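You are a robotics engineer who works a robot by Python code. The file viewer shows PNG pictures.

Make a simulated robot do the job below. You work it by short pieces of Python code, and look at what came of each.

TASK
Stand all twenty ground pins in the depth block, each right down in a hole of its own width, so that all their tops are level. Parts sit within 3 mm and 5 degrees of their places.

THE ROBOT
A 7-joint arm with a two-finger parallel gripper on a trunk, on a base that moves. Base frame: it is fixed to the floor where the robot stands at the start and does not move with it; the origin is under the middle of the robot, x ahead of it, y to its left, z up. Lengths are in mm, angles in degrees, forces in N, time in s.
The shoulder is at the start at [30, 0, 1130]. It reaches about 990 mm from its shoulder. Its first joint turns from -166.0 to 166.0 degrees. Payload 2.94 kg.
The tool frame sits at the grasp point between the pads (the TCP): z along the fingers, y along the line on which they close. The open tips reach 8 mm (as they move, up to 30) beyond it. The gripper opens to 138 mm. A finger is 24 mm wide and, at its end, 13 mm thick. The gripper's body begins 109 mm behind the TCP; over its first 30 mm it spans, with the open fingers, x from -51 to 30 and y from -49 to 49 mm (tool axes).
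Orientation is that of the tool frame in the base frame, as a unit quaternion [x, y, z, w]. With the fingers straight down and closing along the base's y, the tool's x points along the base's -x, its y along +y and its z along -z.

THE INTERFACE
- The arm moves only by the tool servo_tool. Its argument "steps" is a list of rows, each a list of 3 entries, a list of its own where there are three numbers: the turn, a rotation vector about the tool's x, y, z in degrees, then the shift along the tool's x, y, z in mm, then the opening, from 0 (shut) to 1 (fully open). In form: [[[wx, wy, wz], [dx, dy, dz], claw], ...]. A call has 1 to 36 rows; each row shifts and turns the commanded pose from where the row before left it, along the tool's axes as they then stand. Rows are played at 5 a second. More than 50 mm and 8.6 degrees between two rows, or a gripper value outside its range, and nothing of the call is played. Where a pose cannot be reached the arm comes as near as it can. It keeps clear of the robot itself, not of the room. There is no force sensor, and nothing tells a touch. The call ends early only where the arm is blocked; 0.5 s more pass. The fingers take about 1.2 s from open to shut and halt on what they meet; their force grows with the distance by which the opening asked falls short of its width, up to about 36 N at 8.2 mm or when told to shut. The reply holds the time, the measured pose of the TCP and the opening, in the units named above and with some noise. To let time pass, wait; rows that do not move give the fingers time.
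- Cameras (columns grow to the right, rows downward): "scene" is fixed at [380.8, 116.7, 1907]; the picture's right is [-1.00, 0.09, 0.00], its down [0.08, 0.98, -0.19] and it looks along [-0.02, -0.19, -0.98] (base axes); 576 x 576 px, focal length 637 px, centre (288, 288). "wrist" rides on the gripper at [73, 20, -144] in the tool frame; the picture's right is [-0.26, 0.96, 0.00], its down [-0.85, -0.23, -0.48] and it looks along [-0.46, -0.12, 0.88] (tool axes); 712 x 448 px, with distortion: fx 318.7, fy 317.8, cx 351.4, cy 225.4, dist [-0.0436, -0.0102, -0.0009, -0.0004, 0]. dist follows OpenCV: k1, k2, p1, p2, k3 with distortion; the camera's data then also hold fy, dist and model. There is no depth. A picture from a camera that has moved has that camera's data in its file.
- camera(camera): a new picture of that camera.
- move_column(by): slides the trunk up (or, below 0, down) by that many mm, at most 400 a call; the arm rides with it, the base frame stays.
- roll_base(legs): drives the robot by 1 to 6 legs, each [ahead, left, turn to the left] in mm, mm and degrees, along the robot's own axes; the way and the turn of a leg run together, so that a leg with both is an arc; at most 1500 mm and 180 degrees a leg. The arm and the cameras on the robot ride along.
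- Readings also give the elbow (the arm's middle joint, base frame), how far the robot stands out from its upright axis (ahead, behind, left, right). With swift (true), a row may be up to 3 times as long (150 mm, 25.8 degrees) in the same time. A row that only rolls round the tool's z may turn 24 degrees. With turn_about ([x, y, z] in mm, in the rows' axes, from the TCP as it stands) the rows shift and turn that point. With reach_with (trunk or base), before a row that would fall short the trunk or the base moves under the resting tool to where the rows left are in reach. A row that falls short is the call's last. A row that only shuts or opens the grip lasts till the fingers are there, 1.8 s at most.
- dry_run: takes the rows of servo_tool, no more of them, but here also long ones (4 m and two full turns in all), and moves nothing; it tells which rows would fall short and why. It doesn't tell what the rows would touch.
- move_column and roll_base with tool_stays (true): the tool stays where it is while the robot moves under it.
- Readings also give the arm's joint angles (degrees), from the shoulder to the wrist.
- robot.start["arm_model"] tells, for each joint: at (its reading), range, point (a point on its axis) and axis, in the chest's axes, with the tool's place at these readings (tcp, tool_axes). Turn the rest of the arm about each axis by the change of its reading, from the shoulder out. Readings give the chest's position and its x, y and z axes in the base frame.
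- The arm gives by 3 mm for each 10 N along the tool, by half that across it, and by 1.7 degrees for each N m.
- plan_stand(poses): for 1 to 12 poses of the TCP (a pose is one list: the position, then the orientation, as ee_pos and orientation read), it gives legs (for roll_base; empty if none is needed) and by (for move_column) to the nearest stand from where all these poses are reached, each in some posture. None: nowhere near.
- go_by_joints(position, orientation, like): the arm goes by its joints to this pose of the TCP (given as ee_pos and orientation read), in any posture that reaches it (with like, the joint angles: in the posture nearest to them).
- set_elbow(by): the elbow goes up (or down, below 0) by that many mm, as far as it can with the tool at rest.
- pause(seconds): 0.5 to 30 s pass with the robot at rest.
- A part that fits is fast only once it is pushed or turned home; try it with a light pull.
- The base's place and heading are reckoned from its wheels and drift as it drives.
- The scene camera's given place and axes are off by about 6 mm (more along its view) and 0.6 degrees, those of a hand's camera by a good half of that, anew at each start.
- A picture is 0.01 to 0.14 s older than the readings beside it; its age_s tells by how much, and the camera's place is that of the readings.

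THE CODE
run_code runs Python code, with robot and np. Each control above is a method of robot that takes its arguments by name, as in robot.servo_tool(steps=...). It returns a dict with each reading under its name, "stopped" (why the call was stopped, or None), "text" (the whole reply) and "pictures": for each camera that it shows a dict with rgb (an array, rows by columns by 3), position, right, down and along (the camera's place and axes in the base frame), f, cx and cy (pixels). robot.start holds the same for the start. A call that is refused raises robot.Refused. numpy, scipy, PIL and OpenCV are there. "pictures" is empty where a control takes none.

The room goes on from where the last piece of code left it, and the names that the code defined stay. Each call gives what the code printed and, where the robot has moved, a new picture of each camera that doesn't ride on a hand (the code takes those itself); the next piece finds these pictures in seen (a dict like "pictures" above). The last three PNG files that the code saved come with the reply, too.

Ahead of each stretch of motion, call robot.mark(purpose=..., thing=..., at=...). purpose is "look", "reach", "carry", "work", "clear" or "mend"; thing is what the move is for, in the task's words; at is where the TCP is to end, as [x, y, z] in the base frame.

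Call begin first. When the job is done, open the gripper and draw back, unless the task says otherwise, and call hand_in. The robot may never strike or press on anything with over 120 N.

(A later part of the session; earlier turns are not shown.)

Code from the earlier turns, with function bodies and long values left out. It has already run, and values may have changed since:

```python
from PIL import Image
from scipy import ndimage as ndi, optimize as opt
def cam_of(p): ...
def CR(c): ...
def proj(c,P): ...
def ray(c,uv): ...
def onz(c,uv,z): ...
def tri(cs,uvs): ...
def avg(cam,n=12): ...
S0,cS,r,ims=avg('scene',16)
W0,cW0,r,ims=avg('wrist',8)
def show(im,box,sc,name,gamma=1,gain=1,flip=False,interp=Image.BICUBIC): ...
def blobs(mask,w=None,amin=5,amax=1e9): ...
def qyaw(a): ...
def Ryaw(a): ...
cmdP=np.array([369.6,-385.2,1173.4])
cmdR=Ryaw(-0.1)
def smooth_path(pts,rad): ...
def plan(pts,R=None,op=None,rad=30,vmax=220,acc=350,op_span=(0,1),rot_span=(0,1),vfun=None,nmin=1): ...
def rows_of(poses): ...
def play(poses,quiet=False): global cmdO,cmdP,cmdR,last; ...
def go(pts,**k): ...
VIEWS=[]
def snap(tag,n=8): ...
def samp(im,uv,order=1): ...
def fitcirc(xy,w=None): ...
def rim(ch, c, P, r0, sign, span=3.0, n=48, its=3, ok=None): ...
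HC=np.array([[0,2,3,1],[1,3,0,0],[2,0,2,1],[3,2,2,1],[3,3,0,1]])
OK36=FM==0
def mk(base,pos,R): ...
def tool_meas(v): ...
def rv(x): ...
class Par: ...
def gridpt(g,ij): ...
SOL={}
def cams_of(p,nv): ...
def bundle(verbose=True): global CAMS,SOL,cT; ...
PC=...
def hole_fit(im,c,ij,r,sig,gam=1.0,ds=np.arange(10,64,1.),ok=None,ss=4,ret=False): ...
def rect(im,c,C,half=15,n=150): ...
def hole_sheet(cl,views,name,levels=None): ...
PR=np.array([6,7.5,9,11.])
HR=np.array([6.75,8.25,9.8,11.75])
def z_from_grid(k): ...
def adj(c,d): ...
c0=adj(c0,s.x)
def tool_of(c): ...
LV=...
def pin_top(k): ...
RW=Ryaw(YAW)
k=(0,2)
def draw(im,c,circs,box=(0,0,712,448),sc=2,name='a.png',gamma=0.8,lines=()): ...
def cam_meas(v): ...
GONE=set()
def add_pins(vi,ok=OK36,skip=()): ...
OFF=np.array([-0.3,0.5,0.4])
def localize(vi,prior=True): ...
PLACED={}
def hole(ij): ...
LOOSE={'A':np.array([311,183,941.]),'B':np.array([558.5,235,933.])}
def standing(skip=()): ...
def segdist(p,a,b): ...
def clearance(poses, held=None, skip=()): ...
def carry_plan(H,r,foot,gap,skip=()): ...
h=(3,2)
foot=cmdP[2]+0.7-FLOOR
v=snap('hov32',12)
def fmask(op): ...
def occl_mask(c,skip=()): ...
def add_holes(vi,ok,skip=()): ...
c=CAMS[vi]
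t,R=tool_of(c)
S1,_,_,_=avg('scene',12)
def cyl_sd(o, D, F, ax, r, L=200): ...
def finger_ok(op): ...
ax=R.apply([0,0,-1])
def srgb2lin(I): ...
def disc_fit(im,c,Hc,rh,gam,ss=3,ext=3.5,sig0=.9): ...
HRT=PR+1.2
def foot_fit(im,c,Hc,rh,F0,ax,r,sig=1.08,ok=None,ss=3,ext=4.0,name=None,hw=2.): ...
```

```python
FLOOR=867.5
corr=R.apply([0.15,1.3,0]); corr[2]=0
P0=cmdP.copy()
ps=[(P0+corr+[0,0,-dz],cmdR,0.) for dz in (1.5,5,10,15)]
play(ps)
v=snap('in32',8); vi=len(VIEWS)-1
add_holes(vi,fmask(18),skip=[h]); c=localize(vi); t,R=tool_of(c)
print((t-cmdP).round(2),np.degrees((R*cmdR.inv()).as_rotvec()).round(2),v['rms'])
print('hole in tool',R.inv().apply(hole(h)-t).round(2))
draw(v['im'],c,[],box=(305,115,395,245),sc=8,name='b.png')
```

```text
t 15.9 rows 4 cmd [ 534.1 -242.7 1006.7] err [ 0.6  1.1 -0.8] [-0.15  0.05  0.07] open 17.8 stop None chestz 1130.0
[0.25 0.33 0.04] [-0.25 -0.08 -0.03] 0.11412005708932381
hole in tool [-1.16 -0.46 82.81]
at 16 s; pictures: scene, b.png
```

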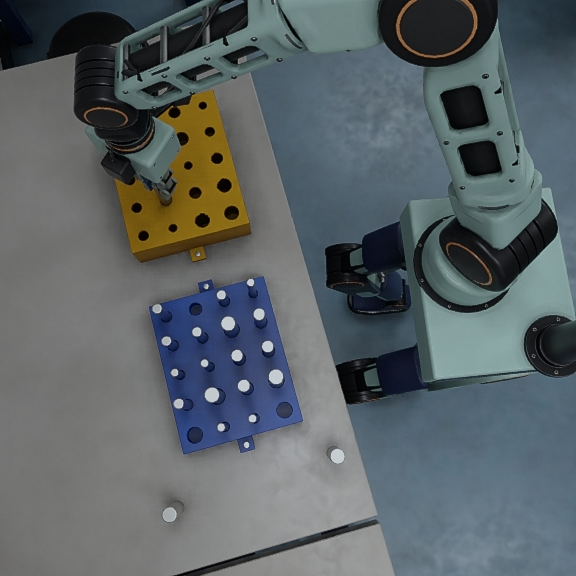

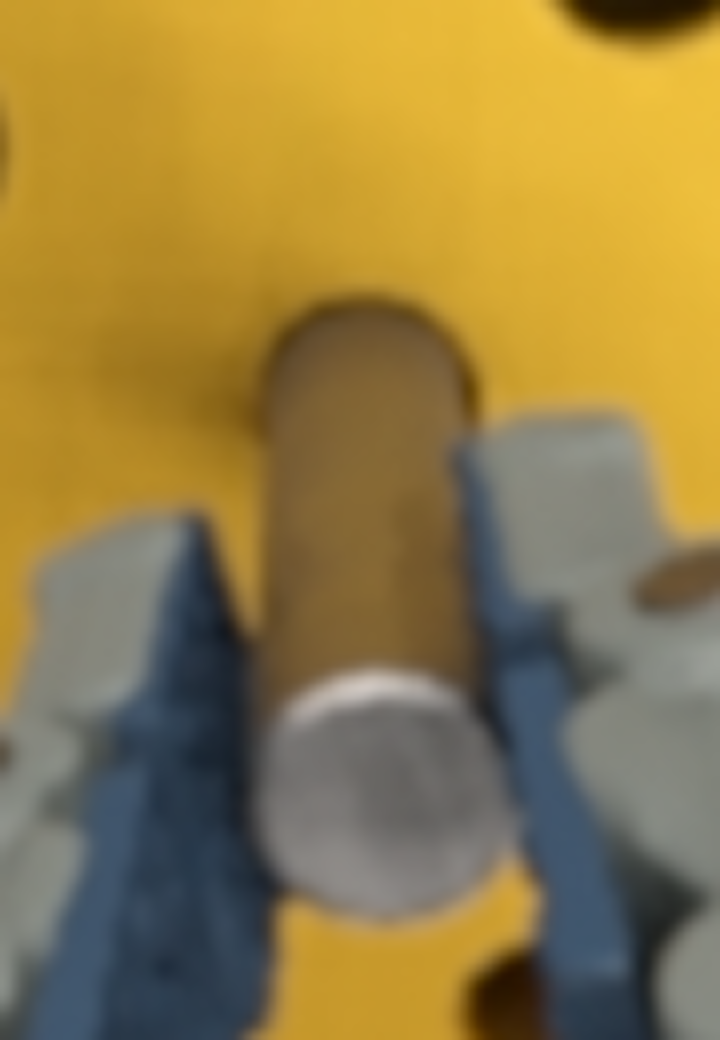

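```python
go([cmdP+[0,0,-30]],vmax=70,acc=250)
robot.mark(purpose='clear',thing='ground pin, 18 mm wide, middle length',at=list(cmdP))
play([(cmdP,cmdR,36.)])
PLACED[h]=k
v=snap('rel32',8); vi=len(VIEWS)-1
print(add_holes(vi,OK36)); c=localize(vi); t,R=tool_of(c)
print((t-cmdP).round(2),np.degrees((R*cmdR.inv()).as_rotvec()).round(2),v['rms'])
for z in (972,974):
    o=rim(v['im'][...,2],c,np.r_[hole(h)[:2],z],8.8,-1,span=2); print('top',z,R.inv().apply(o[0]-hole(h)).round(2),o[1:])
draw(v['im'],c,[(np.r_[hole(h)[:2],974],9,(255,0,0))],box=(280,115,420,265),sc=7,name='b.png')
def depth_report(holes,views):
    for hh in holes:
        s_='c%d h%d%d '%(HC[hh],*hh)
        for vj in views:
            vv=VIEWS[vj]; cj=vv.get('cl',CAMS.get(vj))
            o=hole_fit(vv['im'],cj,hh,HRT[HC[hh]]-.1,1.0,ok=vv.get('ok',OK36))
            if o is not None and o[2]>=0.2: s_+='| v%d d%2d a%3d q%.2f %2ddeg '%(vj,o[0],min(o[1],999),o[2],o[3])
        print(s_)
depth_report([(i,j) for cl in range(4) for i in range(5) for j in range(4) if HC[i,j]==cl],[8,9,10])
for vj in (9,10): CAMS[vj]=VIEWS[vj]['cl']
hole_sheet(0,[1,2,3,4,8,9,10],'a.png',[23,31,39,47,55]); hole_sheet(2,[1,2,3,4,8,9,10],'c.png',[23,31,39,47,55])
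```

```text
t 17.0 rows 4 cmd [ 534.1 -242.7  976.7] err [ 0.7 -0.5  1.1] [-0.2  -0.11  0.07] open 17.8 stop None chestz 1130.1
t 17.5 rows 1 cmd [ 534.1 -242.7  976.7] err [0.3 1.6 0.4] [-0.2  -0.11  0.07] open 36.3 stop None chestz 1130.1
['02 r11.60', '12 r6.70', '13 r6.47', '21 r6.97', '22 r9.67', '23 r7.92', '30 r11.78', '31 r9.94', '40 r11.91', '43 r8.05']
[-0.72  0.09  0.45] [-0.29 -0.15 -0.08] 0.14781325329830153
top 972 [ -2.1   -1.02 -48.11] (np.float64(8.952502122981478), np.float64(0.3543152973794532), np.float64(1.0))
top 974 [ -1.08  -0.74 -50.11] (np.float64(8.829855248615306), np.float64(0.34949957974444495), np.float64(1.0))
c0 h00 
c0 h12 | v8 d23 a 24 q0.50 19deg | v10 d22 a 18 q0.37 24deg 
c0 h13 | v8 d20 a 17 q0.40 27deg 
c0 h21 | v9 d35 a 13 q0.30  4deg 
c0 h42 
c1 h03 
c1 h10 
c1 h23 | v8 d22 a 17 q0.43 24deg | v9 d22 a 15 q0.40 26deg | v10 d20 a 19 q0.41 30deg 
c1 h33 
c1 h43 | v10 d15 a 10 q0.24 35deg 
c2 h01 
c2 h20 
c2 h22 | v8 d25 a 17 q0.45 14deg | v9 d25 a 14 q0.37 16deg | v10 d24 a 21 q0.50 18deg 
c2 h31 | v8 d42 a 25 q0.51  9deg | v9 d36 a 23 q0.41 10deg | v10 d38 a 25 q0.44 11deg 
c2 h32 
c3 h02 | v8 d24 a 27 q0.60 27deg | v9 d24 a 31 q0.63 29deg | v10 d23 a 27 q0.58 32deg 
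c3 h11 | v8 d33 a 47 q0.81 14deg | v9 d33 a 48 q0.83 15deg | v10 d32 a 48 q0.81 17deg 
c3 h30 | v8 d57 a 30 q0.38 11deg | v9 d55 a 31 q0.36 12deg | v10 d54 a 33 q0.36 13deg 
c3 h40 | v8 d41 a 39 q0.73 20deg | v9 d42 a 37 q0.68 21deg | v10 d41 a 35 q0.62 24deg 
c3 h41 | v8 d55 a 23 q0.37 19deg | v9 d54 a 19 q0.21 20deg
at 18 s; pictures: scene, b.png, a.png, c.png
```

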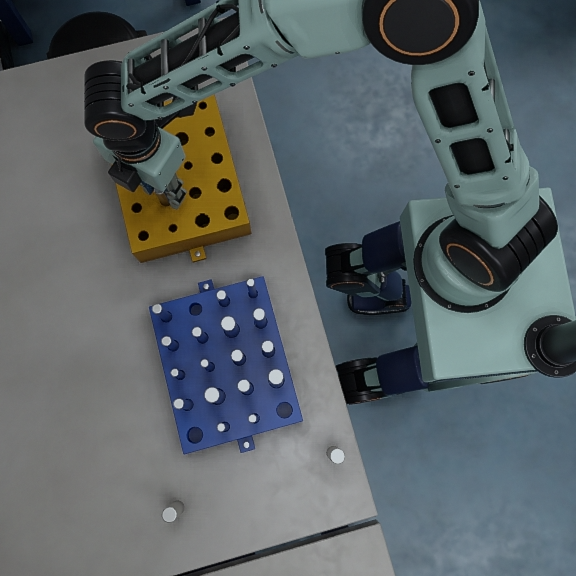

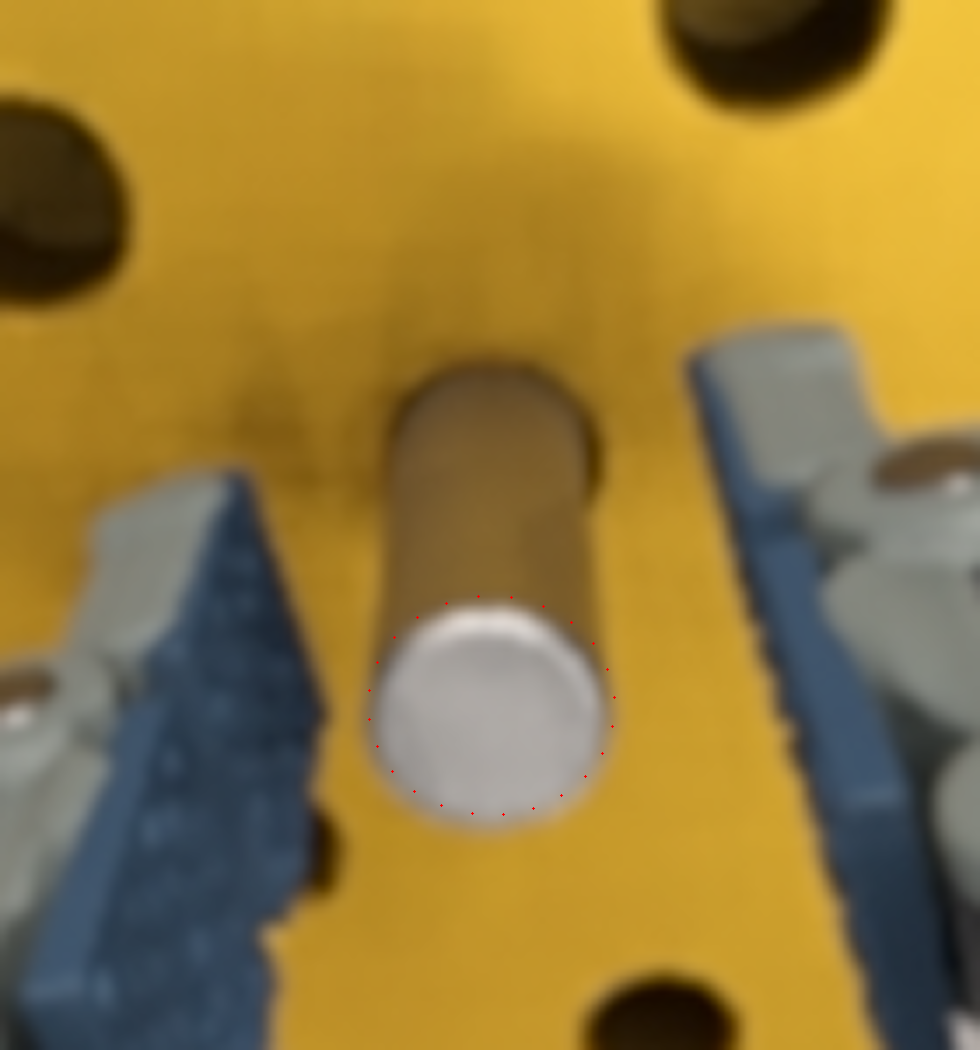

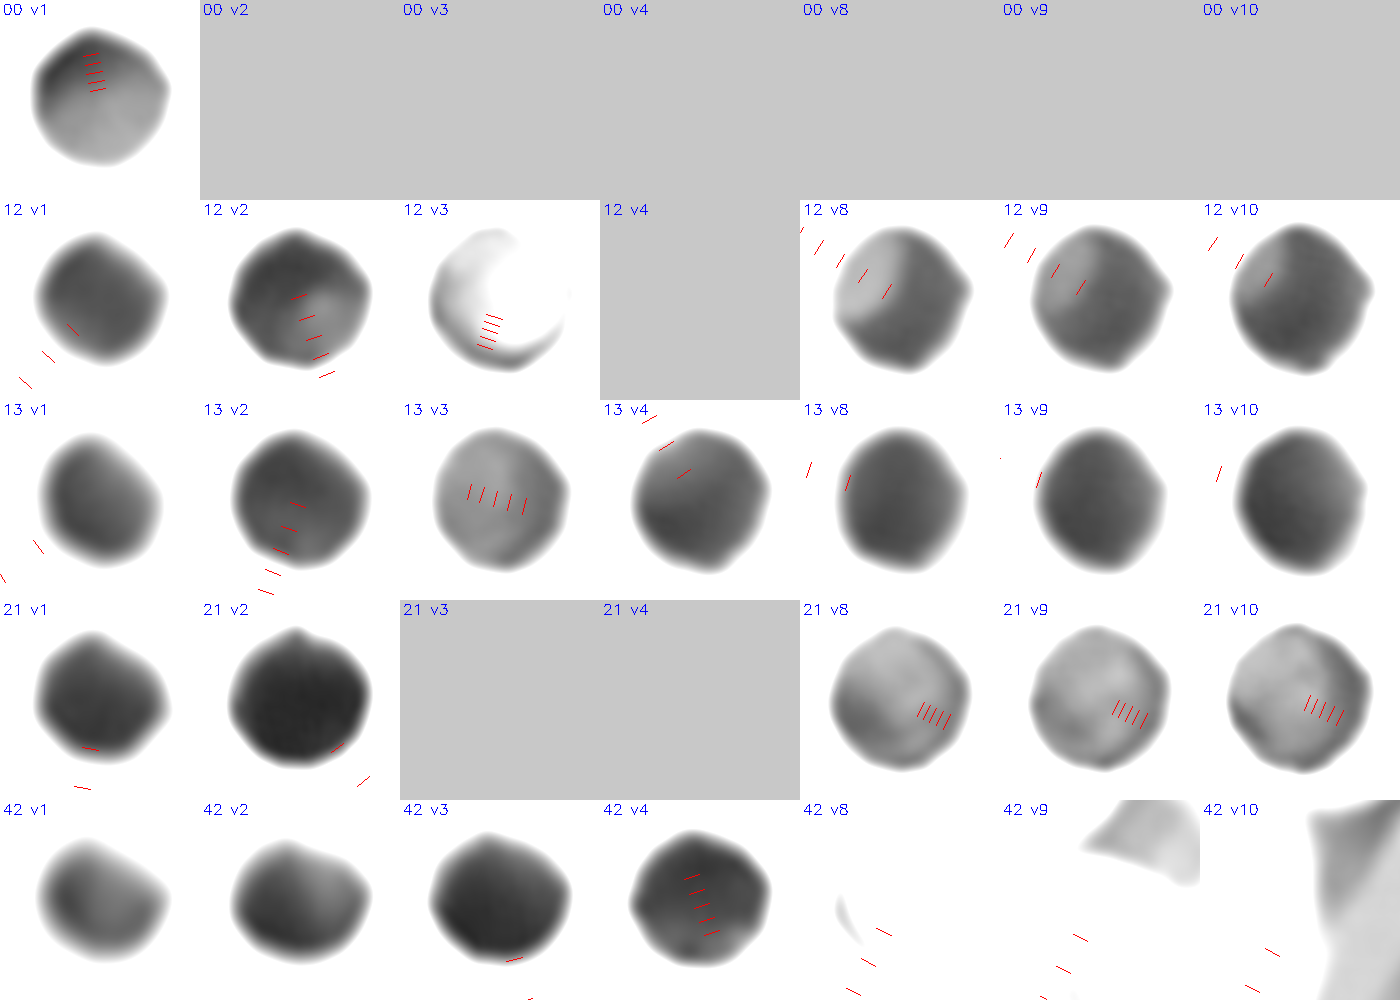

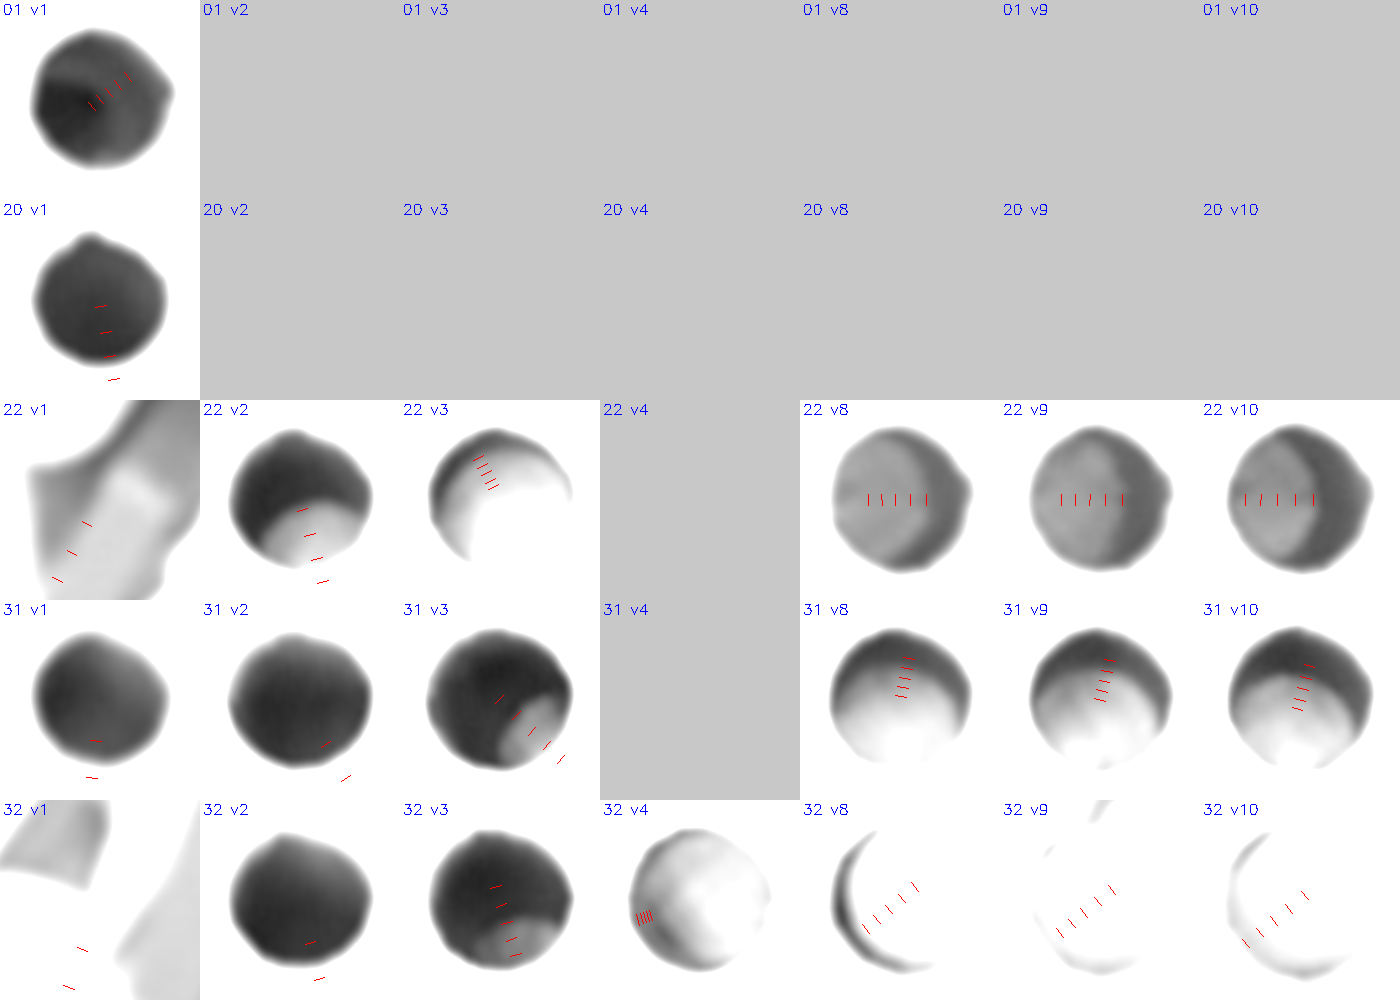

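```python
TOPZ=975.
WN=['12','15','18','22']; LN=['shortest','second shortest','middle length','second longest','longest']
def pname(k): return 'ground pin, %s mm wide, %s'%(WN[PC[k]],LN[LV[k]])
ERR=[(np.array([506,-68.]),np.array([-1.3,0.4,0.8])),(np.array([535,-243.]),np.array([0.0,0.35,0.6]))]
def off_at(p):
    w=np.array([1/(40**2+np.sum((q-p[:2])**2)) for q,_ in ERR]+[1/120**2]); return (w[:,None]*np.array([e for _,e in ERR]+[OFF])).sum(0)/w.sum()
def top_of(k): return LOOSE[k] if k in LOOSE else pin_top(k)
ST={}
def reach(k,dz=2.0):
    T=top_of(k); S=cmdP.copy(); E=T+[0,0,dz]-off_at(T)
    obs=[P[2] for P,rr in standing() if segdist(P,S,T)<rr+48]
    zc=max(obs)+31+20
    def vf(P,s): return np.where(s>s[-1]-25,120,1e9)
    for rad in (55,40,25,12):
        ps=plan([np.r_[S[:2],zc],np.r_[E[:2],zc],E],rad=[(max(zc-S[2]-27,8),rad),(rad,max(zc-E[2]-32,8))],vfun=vf,vmax=235,acc=420,op=36)
        cl=clearance(ps)
        if cl[0]>4.5: break
    print('reach',k,'rad',rad,'clear',cl)
    assert cl[0]>4.5
    n=next(i for i,p in enumerate(ps) if p[0][2]>S[2]+30)
    robot.mark(purpose='reach',thing=pname(k),at=list(T+[0,0,dz]))
    play(ps)
    v=snap('pre%s'%(k,),6); vi=len(VIEWS)-1
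    v['ok']=OK36; n=add_pins(vi,skip=[k]); c=localize(vi); t,R=tool_of(c)
    ERR.append((cmdP[:2].copy(),t-cmdP))
    q=R.inv().apply(T-t); o=rim(v['im'][...,:2].mean(2),c,T,PR[PC[k]]-.2,-1,span=2)
    q2=R.inv().apply(o[0]-t) if o else None
    print(' err',(t-cmdP).round(2),'n',len(n),'pin in tool',q.round(2),'seen',None if o is None else (q2.round(2),round(o[1],2),round(o[2],2)))
    ST.update(k=k,q=q,q2=q2,vpre=vi,t=t,R=R,seen_ok=o is not None and o[2]<0.45)
    draw(v['im'],c,[(T,PR[PC[k]],(255,0,0))],box=(270,110,430,270),sc=4,name='a.png')
def grip():
    k=ST['k']; q=ST['q'].copy(); R=ST['R']
    if ST['seen_ok'] and np.linalg.norm(ST['q2']-q)<1.5: q=(q+ST['q2'])/2
    assert np.hypot(q[0],q[1])<3.5,q
    d=np.zeros(3)
    if abs(q[1])>0.9: d=R.apply([0,q[1],0]); d[2]=0
    if d.any(): r=play([(cmdP+d,cmdR,30.),(cmdP+d,cmdR,0.)])
    else: r=play([(cmdP,cmdR,0.)])
    assert abs(r['opening']-2*PR[PC[k]])<1.2,r['opening']
    GONE.add(k); ST['q']=q
    ST['foot']=ST['t'][2]-(FLOOR if k not in LOOSE else top_of(k)[2]-(939.9+8*LV[k]-FLOOR))
    vert=R.inv().apply([0,0,-1]); ST['fx']=q[0]+vert[0]*(ST['foot']-q[2])
FY=[-0.8]
def carry(h,gap=10):
    k=ST['k']; assert HC[h]==PC[k] and h not in PLACED
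    r=PR[PC[k]]; H=hole(h); foot=ST['foot']
    tgt=H-off_at(H)-RW.apply([ST['fx'],np.mean(FY),0])
    ps=carry_plan(tgt,r,foot,gap); cl=clearance(ps,(r,foot+1)); print('carry',h,'clear',cl); assert cl[0]>5
    robot.mark(purpose='carry',thing=pname(k),at=list(np.r_[H[:2],TOPZ+2]))
    play(ps); ST['h']=h
    measure()
def measure():
    k=ST['k']; h=ST['h']; r=PR[PC[k]]; H=hole(h); foot=ST['foot']
    v=snap('hov%d%d'%h,12); vi=len(VIEWS)-1
    n=add_holes(vi,fmask(2*r),skip=[h]); n2=add_pins(vi,fmask(2*r)); c=localize(vi); t,R=tool_of(c); CAMS[vi]=c
    ERR.append((cmdP[:2].copy(),t-cmdP))
    ax=R.apply([0,0,-1]); F0=t+R.apply([ST['fx'],np.mean(FY),foot])
    F,Hh,e=foot_fit(v['im'],c,H,r+1.2,F0,ax,r,sig=1.0,ok=finger_ok(2*r)&occl_mask(c),name='c.png')
    rel=R.inv().apply(F-Hh); ft=R.inv().apply(F-t)
    print(' err',(t-cmdP).round(2),np.degrees((R*cmdR.inv()).as_rotvec()).round(2),'holes',len(n),'rms',round(v['rms'],2))
    print(' foot in tool',ft.round(2),'expected x',round(ST['fx'],2),'rel',rel.round(2),'dH',(Hh-H).round(2),'fit',round(e,2))
    S1,_,_,_=avg('scene',6); ST['S1']=S1
    F2,Hh2,e2=foot_fit(S1,CAMS[-1],H,r+1.2,F0,ax,r,sig=.15); print(' scene rel',R.inv().apply(F2-Hh2).round(2),(Hh2-H).round(2),round(e2,2))
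    ST.update(F=F,Hh=Hh,vh=vi,th=t,Rh=R,ft=ft,e=e,nh=len(n))
    draw(v['im'],c,[(Hh,r+1.2,(255,0,0)),(F,r,(0,255,0))],box=(305,115,395,245),sc=8,name='b.png')
    u=proj(CAMS[-1],H).astype(int); a=Image.open('b.png'); b=Image.fromarray((255*(S1[u[1]-30:u[1]+22,u[0]-22:u[0]+14]/255)**.6).astype(np.uint8)).resize((720,1040),Image.BICUBIC)
    Image.fromarray(np.hstack([np.array(a),np.array(b)])).save('b.png')
def insert(wH=0.5):
    k=ST['k']; h=ST['h']; H=hole(h)
    Ht=H+wH*(ST['Hh']-H); corr=Ht-ST['F']; corr[2]=0
    assert np.linalg.norm(corr)<4
    FY.append(ST['ft'][1])
    gap=ST['F'][2]-H[2]; tot=ST['th'][2]-ST['q'][2]-(TOPZ+0.7)
    P0=cmdP.copy(); dzs=[1.5,min(5,gap-4.5),gap+1]
    rest=tot-dzs[-1]; n=int(np.ceil((rest-3)/14))
    dzs+=list(dzs[-1]+(rest-3)*np.arange(1,n+1)/n)+[tot]
    print('insert corr',corr.round(2),np.round(dzs,1))
    r=play([(P0+corr+[0,0,-dz],cmdR,0.) for dz in dzs])
    v=snap('down%d%d'%h,6); vi=len(VIEWS)-1
    add_holes(vi,fmask(2*PR[PC[k]]),skip=[h]); c=localize(vi); t,R=tool_of(c); CAMS[vi]=c
    # the pin's top must not have slid in the grip
    def topv(im):
        p=ndi.gaussian_filter1d(im[185:225,347:357,2].mean(1),.5); g=np.gradient(p); i=g.argmax(); w=np.clip(g-.5*g[i],0,None); w[abs(np.arange(len(g))-i)>3]=0; return 185+(w*np.arange(len(g))).sum()/w.sum()
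    sl=topv(v['im'])-topv(VIEWS[ST['vh']]['im'])
    print(' err',(t-cmdP).round(2),'hole in tool',R.inv().apply(H-t).round(2),'top moved px',round(sl,2))
    if abs(sl)>2.5 or (t-cmdP)[2]>2.6:
        draw(v['im'],c,[],box=(280,115,420,265),sc=7,name='a.png'); raise RuntimeError('check the pin')
def release():
    k=ST['k']; h=ST['h']
    robot.mark(purpose='clear',thing=pname(k),at=list(cmdP))
    play([(cmdP,cmdR,36.)]); PLACED[h]=k
    v=snap('rel%d%d'%h,8); vi=len(VIEWS)-1
    add_holes(vi,OK36); c=localize(vi); t,R=tool_of(c); CAMS[vi]=c
    o=rim(v['im'][...,2],c,np.r_[hole(h)[:2],TOPZ],PR[PC[k]]-.2,-1,span=2.5)
    print(' released; top offset at z975 (tool x,y)',None if o is None else (R.inv().apply(o[0]-hole(h))[:2].round(2),round(o[1],2),round(o[2],2)))
reach((0,1)); grip(); carry((1,0))
```

```text
reach (0, 1) rad 55 clear (6.1, array([ 532., -239., 1010.]), array([ 535., -242.,  975.]))
t 20.1 rows 11 cmd [459.4 -77.  941.2] err [0.  0.3 0.3] [-0.05 -0.15  0.07] open 36.3 stop None chestz 1129.8
 err [-1.42 -0.37  0.26] n 2 pin in tool [-0.89  0.12  1.56] seen (array([-1.13, -0.06,  1.56]), np.float64(7.08), np.float64(0.26))
t 21.1 rows 1 cmd [459.4 -77.  941.2] err [0.3 0.4 0. ] [-0.05 -0.15  0.07] open 15.1 stop None chestz 1129.8
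carry (1, 0) clear (9.3, array([459., -77., 941.]), array([450., -29., 956.]))
t 24.0 rows 12 cmd [ 456.4 -353.5 1007.4] err [0.1 0.8 0.3] [-0.15  0.05  0.07] open 15.1 stop None chestz 1129.7
 err [-0.08  0.39  0.02] [-0.16 -0.16 -0.09] holes 3 rms 0.07
 foot in tool [-1.010e+00  2.000e-02  7.395e+01] expected x -0.93 rel [ 0.07  0.44 -9.54] dH [0.32 0.12 0.  ] fit 2.99
 scene rel [ 0.52  0.16 -9.54] [0.25 0.17 0.  ] 4.06
at 24 s; pictures: scene, a.png, c.png, b.png
```

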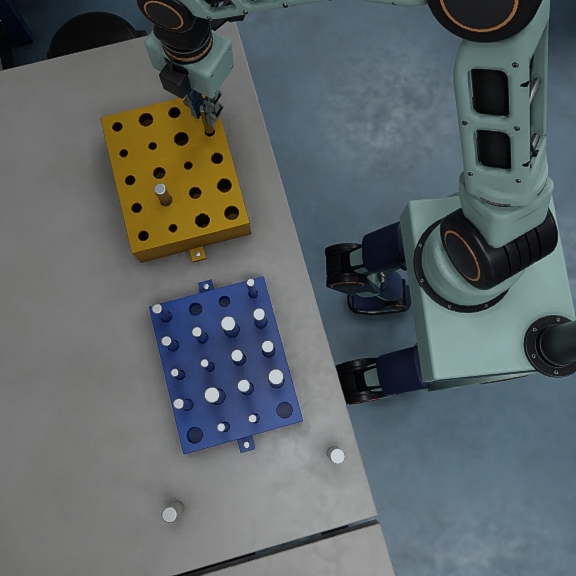

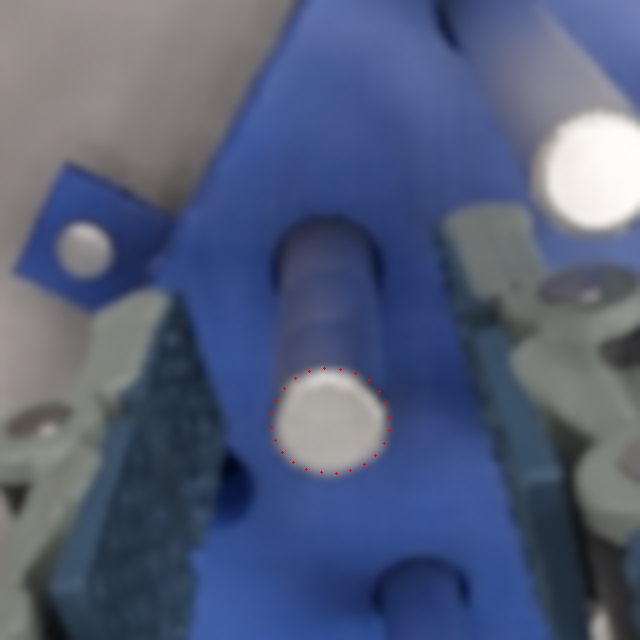

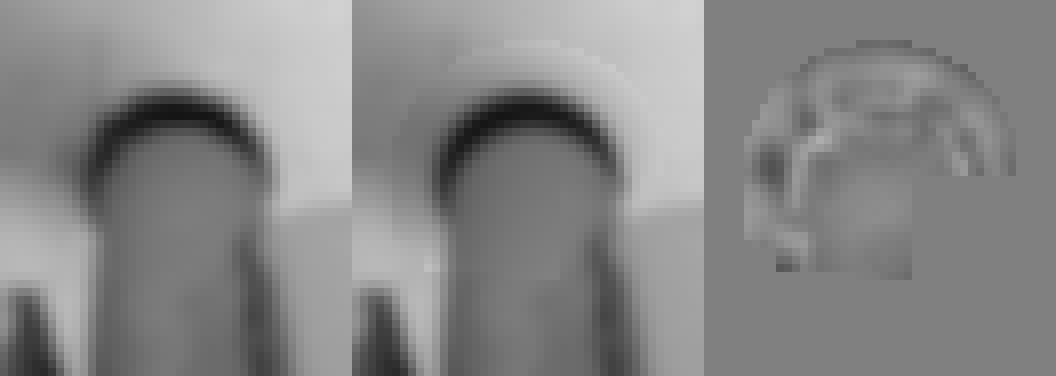

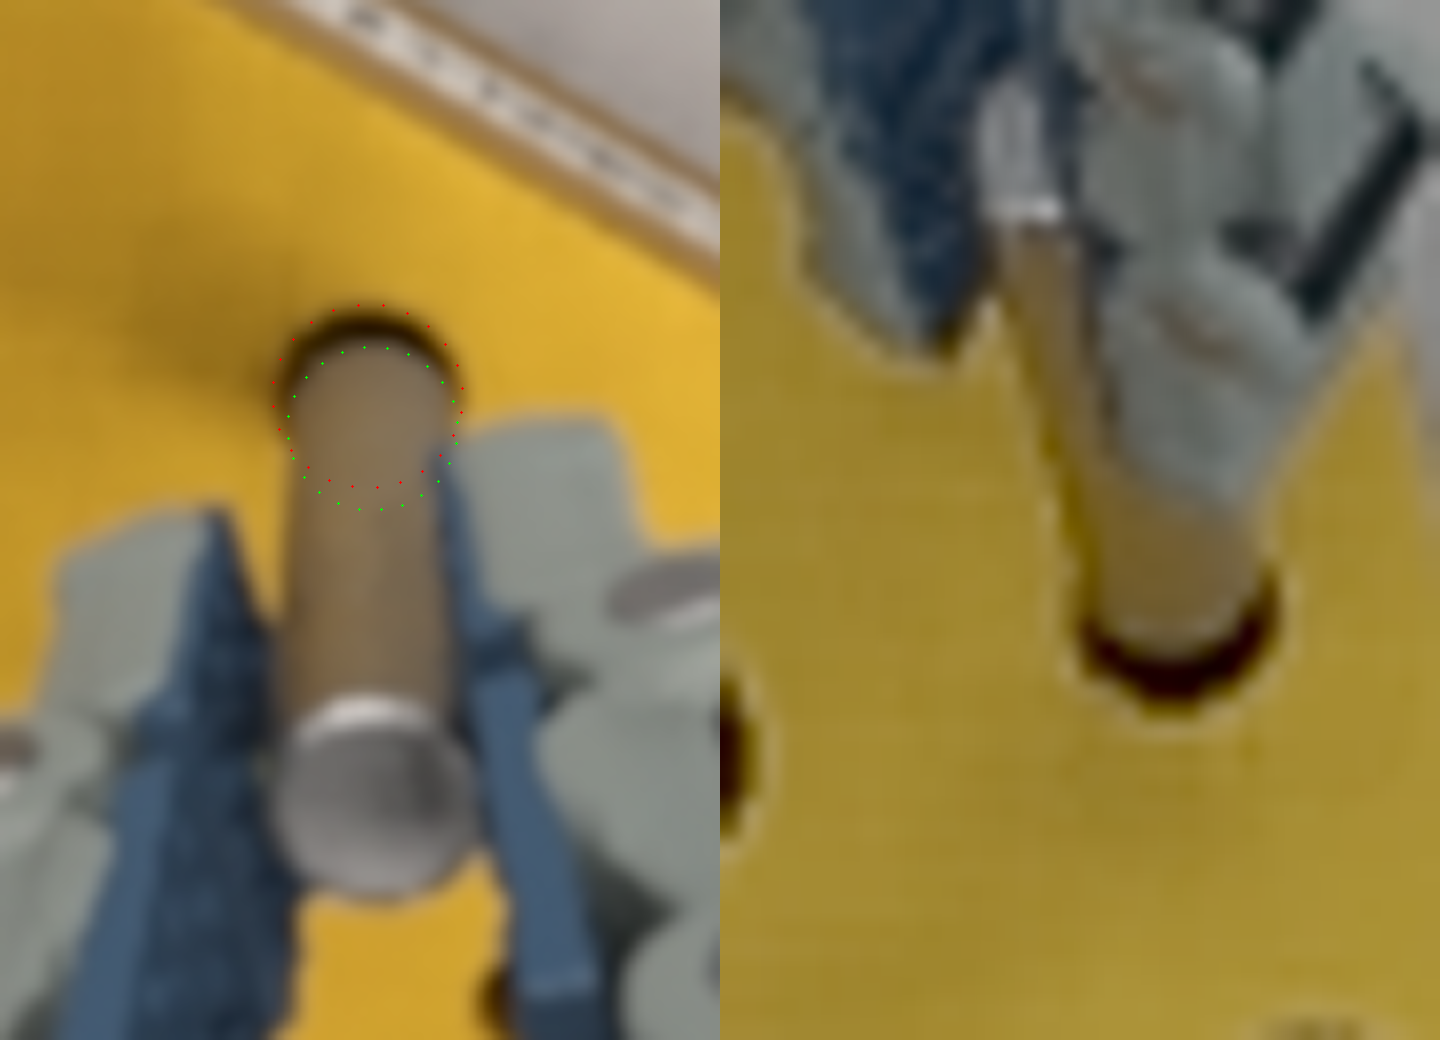

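```python
def top_scene(S,h):
    o=rim(S.min(2),CAMS[-1],np.r_[hole(h)[:2],TOPZ],PR[HC[h]]-.5,-1,span=3); 
    if o is None: return None
    uv=proj(CAMS[-1],o[0]); zs=np.arange(950,1000,.1); e=[np.linalg.norm(proj(CAMS[-1],np.r_[hole(h)[:2],z])-uv) for z in zs]
    return uv,round(zs[np.argmin(e)],1),round(min(e),2)
print(top_scene(ST['S1'],(3,2)))
vh=ST['vh']; draw(VIEWS[vh]['im'],CAMS[vh],[(np.r_[hole((3,2))[:2],975],9,(255,0,0))],box=(200,50,712,400),sc=3,name='a.png')
o=rim(VIEWS[10]['im'][...,2],CAMS[10],np.r_[hole((3,2))[:2],975],8.8,-1,span=2)
print(tri([CAMS[-1],CAMS[10]],[top_scene(ST['S1'],(3,2))[0],proj(CAMS[10],o[0])]),hole((3,2)))
insert(); release()
def label(vi):
    v=VIEWS[vi]; B=SOL['B']; a=np.radians(B[3]); U=np.array([np.cos(a),np.sin(a),0]); V=np.array([-np.sin(a),np.cos(a),0])
    vv,zz=np.meshgrid(np.linspace(220,-28,1400),np.linspace(0,-62,350))
    X=B[:3]-23*U+vv[...,None]*V+zz[...,None]*[0,0,1]
    return np.clip(samp(v['im'] if vi>=0 else W0,proj(CAMS[vi] if vi>=0 else c0,X),3),0,255).astype(np.uint8)
Image.fromarray(np.vstack([label(-1),label(0),label(vh),label(len(VIEWS)-1)])).save('b.png')
```

```text
(array([159.69883339, 188.44605314]), np.float64(975.3), np.float64(0.16))
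(array([ 535.39912616, -241.99112803,  976.11664385]), [array([-0.2, -0.1]), array([ 0.5, -0.3])]) [ 535.46933562 -242.07098946  923.89057951]
insert corr [ 0.27 -0.29  0.  ] [ 1.5  5.  10.5 18.8 27.1 30.1]
t 25.5 rows 6 cmd [ 456.6 -353.8  977.2] err [ 0.3  0.7 -0.3] [-0.1  -0.05  0.07] open 15.1 stop None chestz 1130.3
 err [0.46 0.01 0.12] hole in tool [-0.79  0.6  53.46] top moved px -0.1
t 26.3 rows 1 cmd [ 456.6 -353.8  977.2] err [ 0.5 -0.4  0.2] [-0.1  -0.05  0.07] open 35.8 stop None chestz 1130.3
 released; top offset at z975 (tool x,y) (array([-0.41, -0.45]), np.float64(7.02), np.float64(0.34))
at 26 s; pictures: scene, a.png, b.png
```

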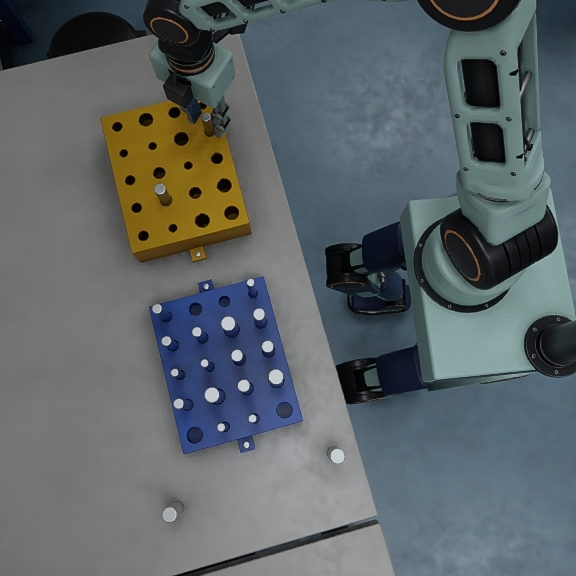

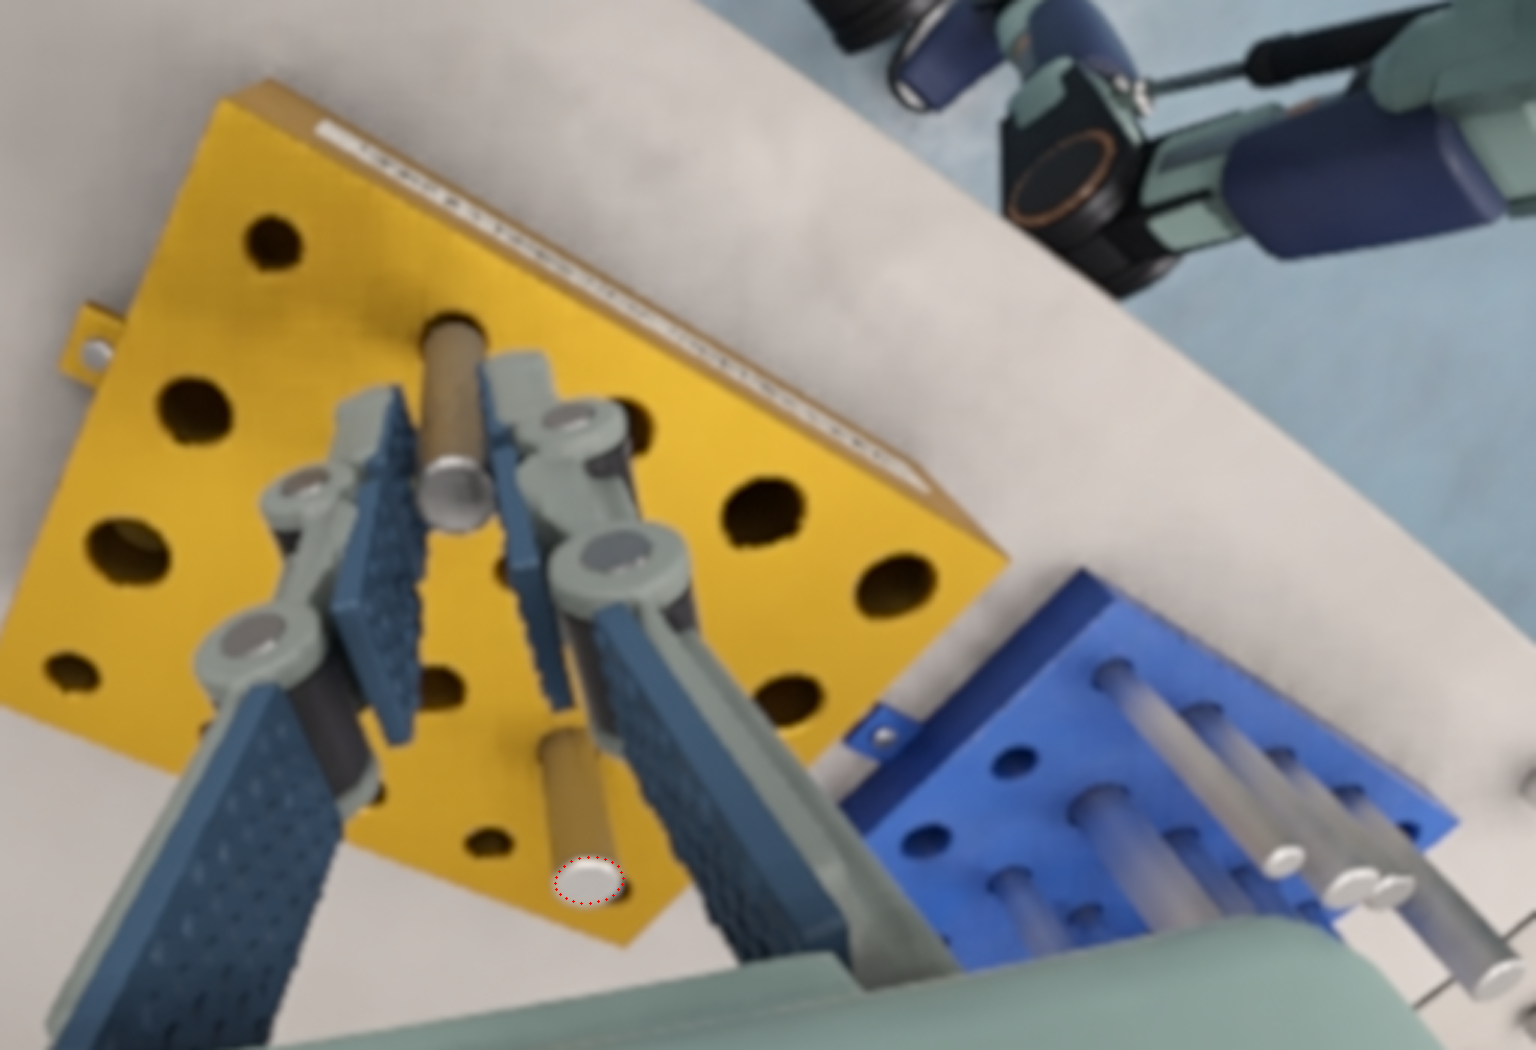

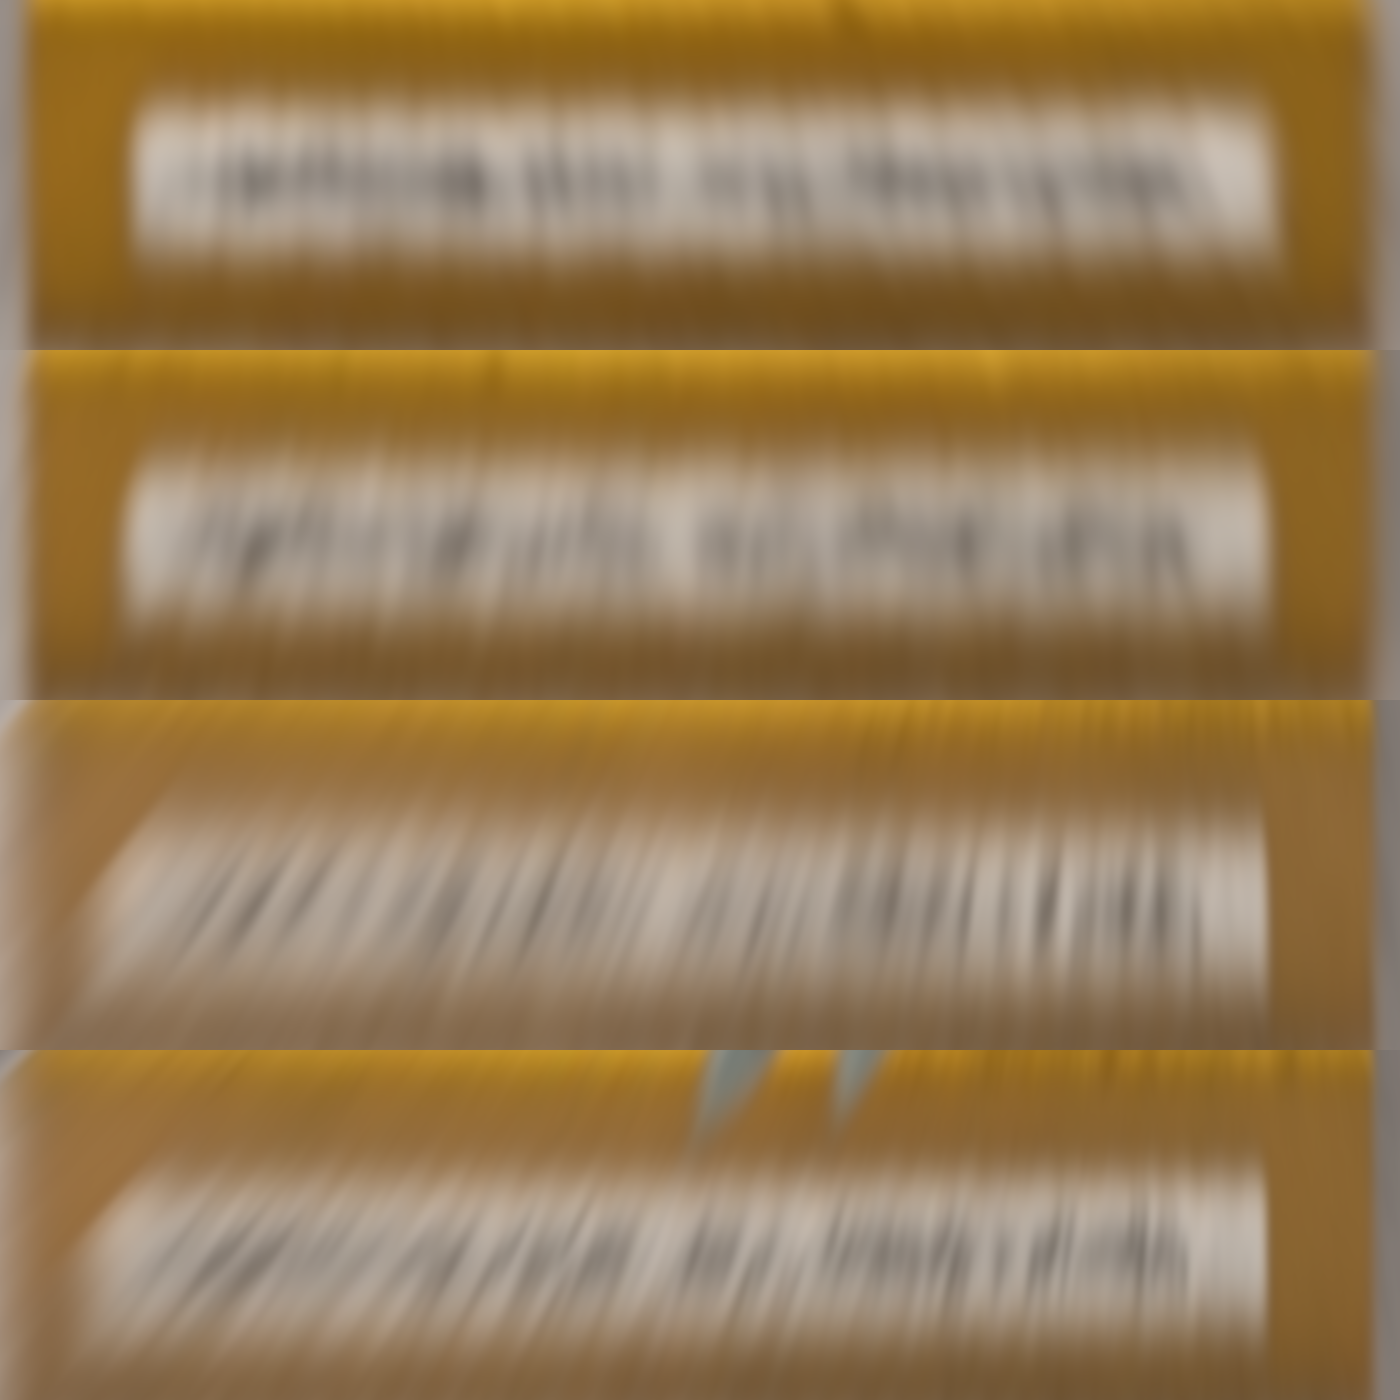

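```python
TOPZ=975.5
reach((1,1)); grip(); carry((4,0))
print({h_:top_scene(ST['S1'],h_) for h_ in PLACED})
```

```text
reach (1, 1) rad 55 clear (6.0, array([451., -29., 985.]), array([450., -29., 956.]))
t 29.5 rows 14 cmd [451.5 -29.4 957.4] err [-1.1  1.6 -1.7] [-0.15  0.05  0.07] open 35.8 stop None chestz 1130.1
 err [-1.78 -0.3  -0.65] n 2 pin in tool [-0.63 -0.32  0.89] seen (array([-0.98, -0.49,  0.89]), np.float64(10.67), np.float64(0.33))
t 30.3 rows 1 cmd [451.5 -29.4 957.4] err [-1.1  1.4 -1.6] [-0.15  0.05  0.07] open 22.1 stop None chestz 1130.1
carry (4, 0) clear (10.2, array([451., -29., 957.]), array([442.,  18., 940.]))
t 32.8 rows 10 cmd [ 432.6 -211.7 1022.9] err [-0.9  0.2 -1.5] [-0.15  0.05  0.07] open 22.1 stop None chestz 1130.1
 err [-0.14 -1.45 -0.12] [-0.15 -0.07 -0.02] holes 7 rms 0.14
 foot in tool [-1.13 -0.24 89.29] expected x -0.94 rel [ 1.38 -1.34 -9.55] dH [0.31 0.22 0.  ] fit 3.37
 scene rel [ 1.17 -1.49 -9.55] [ 0.13 -0.06  0.  ] 4.81
{(3, 2): (array([159.70394822, 188.44887728]), np.float64(975.3), np.float64(0.17)), (1, 0): (array([205.22251675, 117.54386739]), np.float64(973.2), np.float64(0.61))}
at 33 s; pictures: scene, a.png, c.png, b.png
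```

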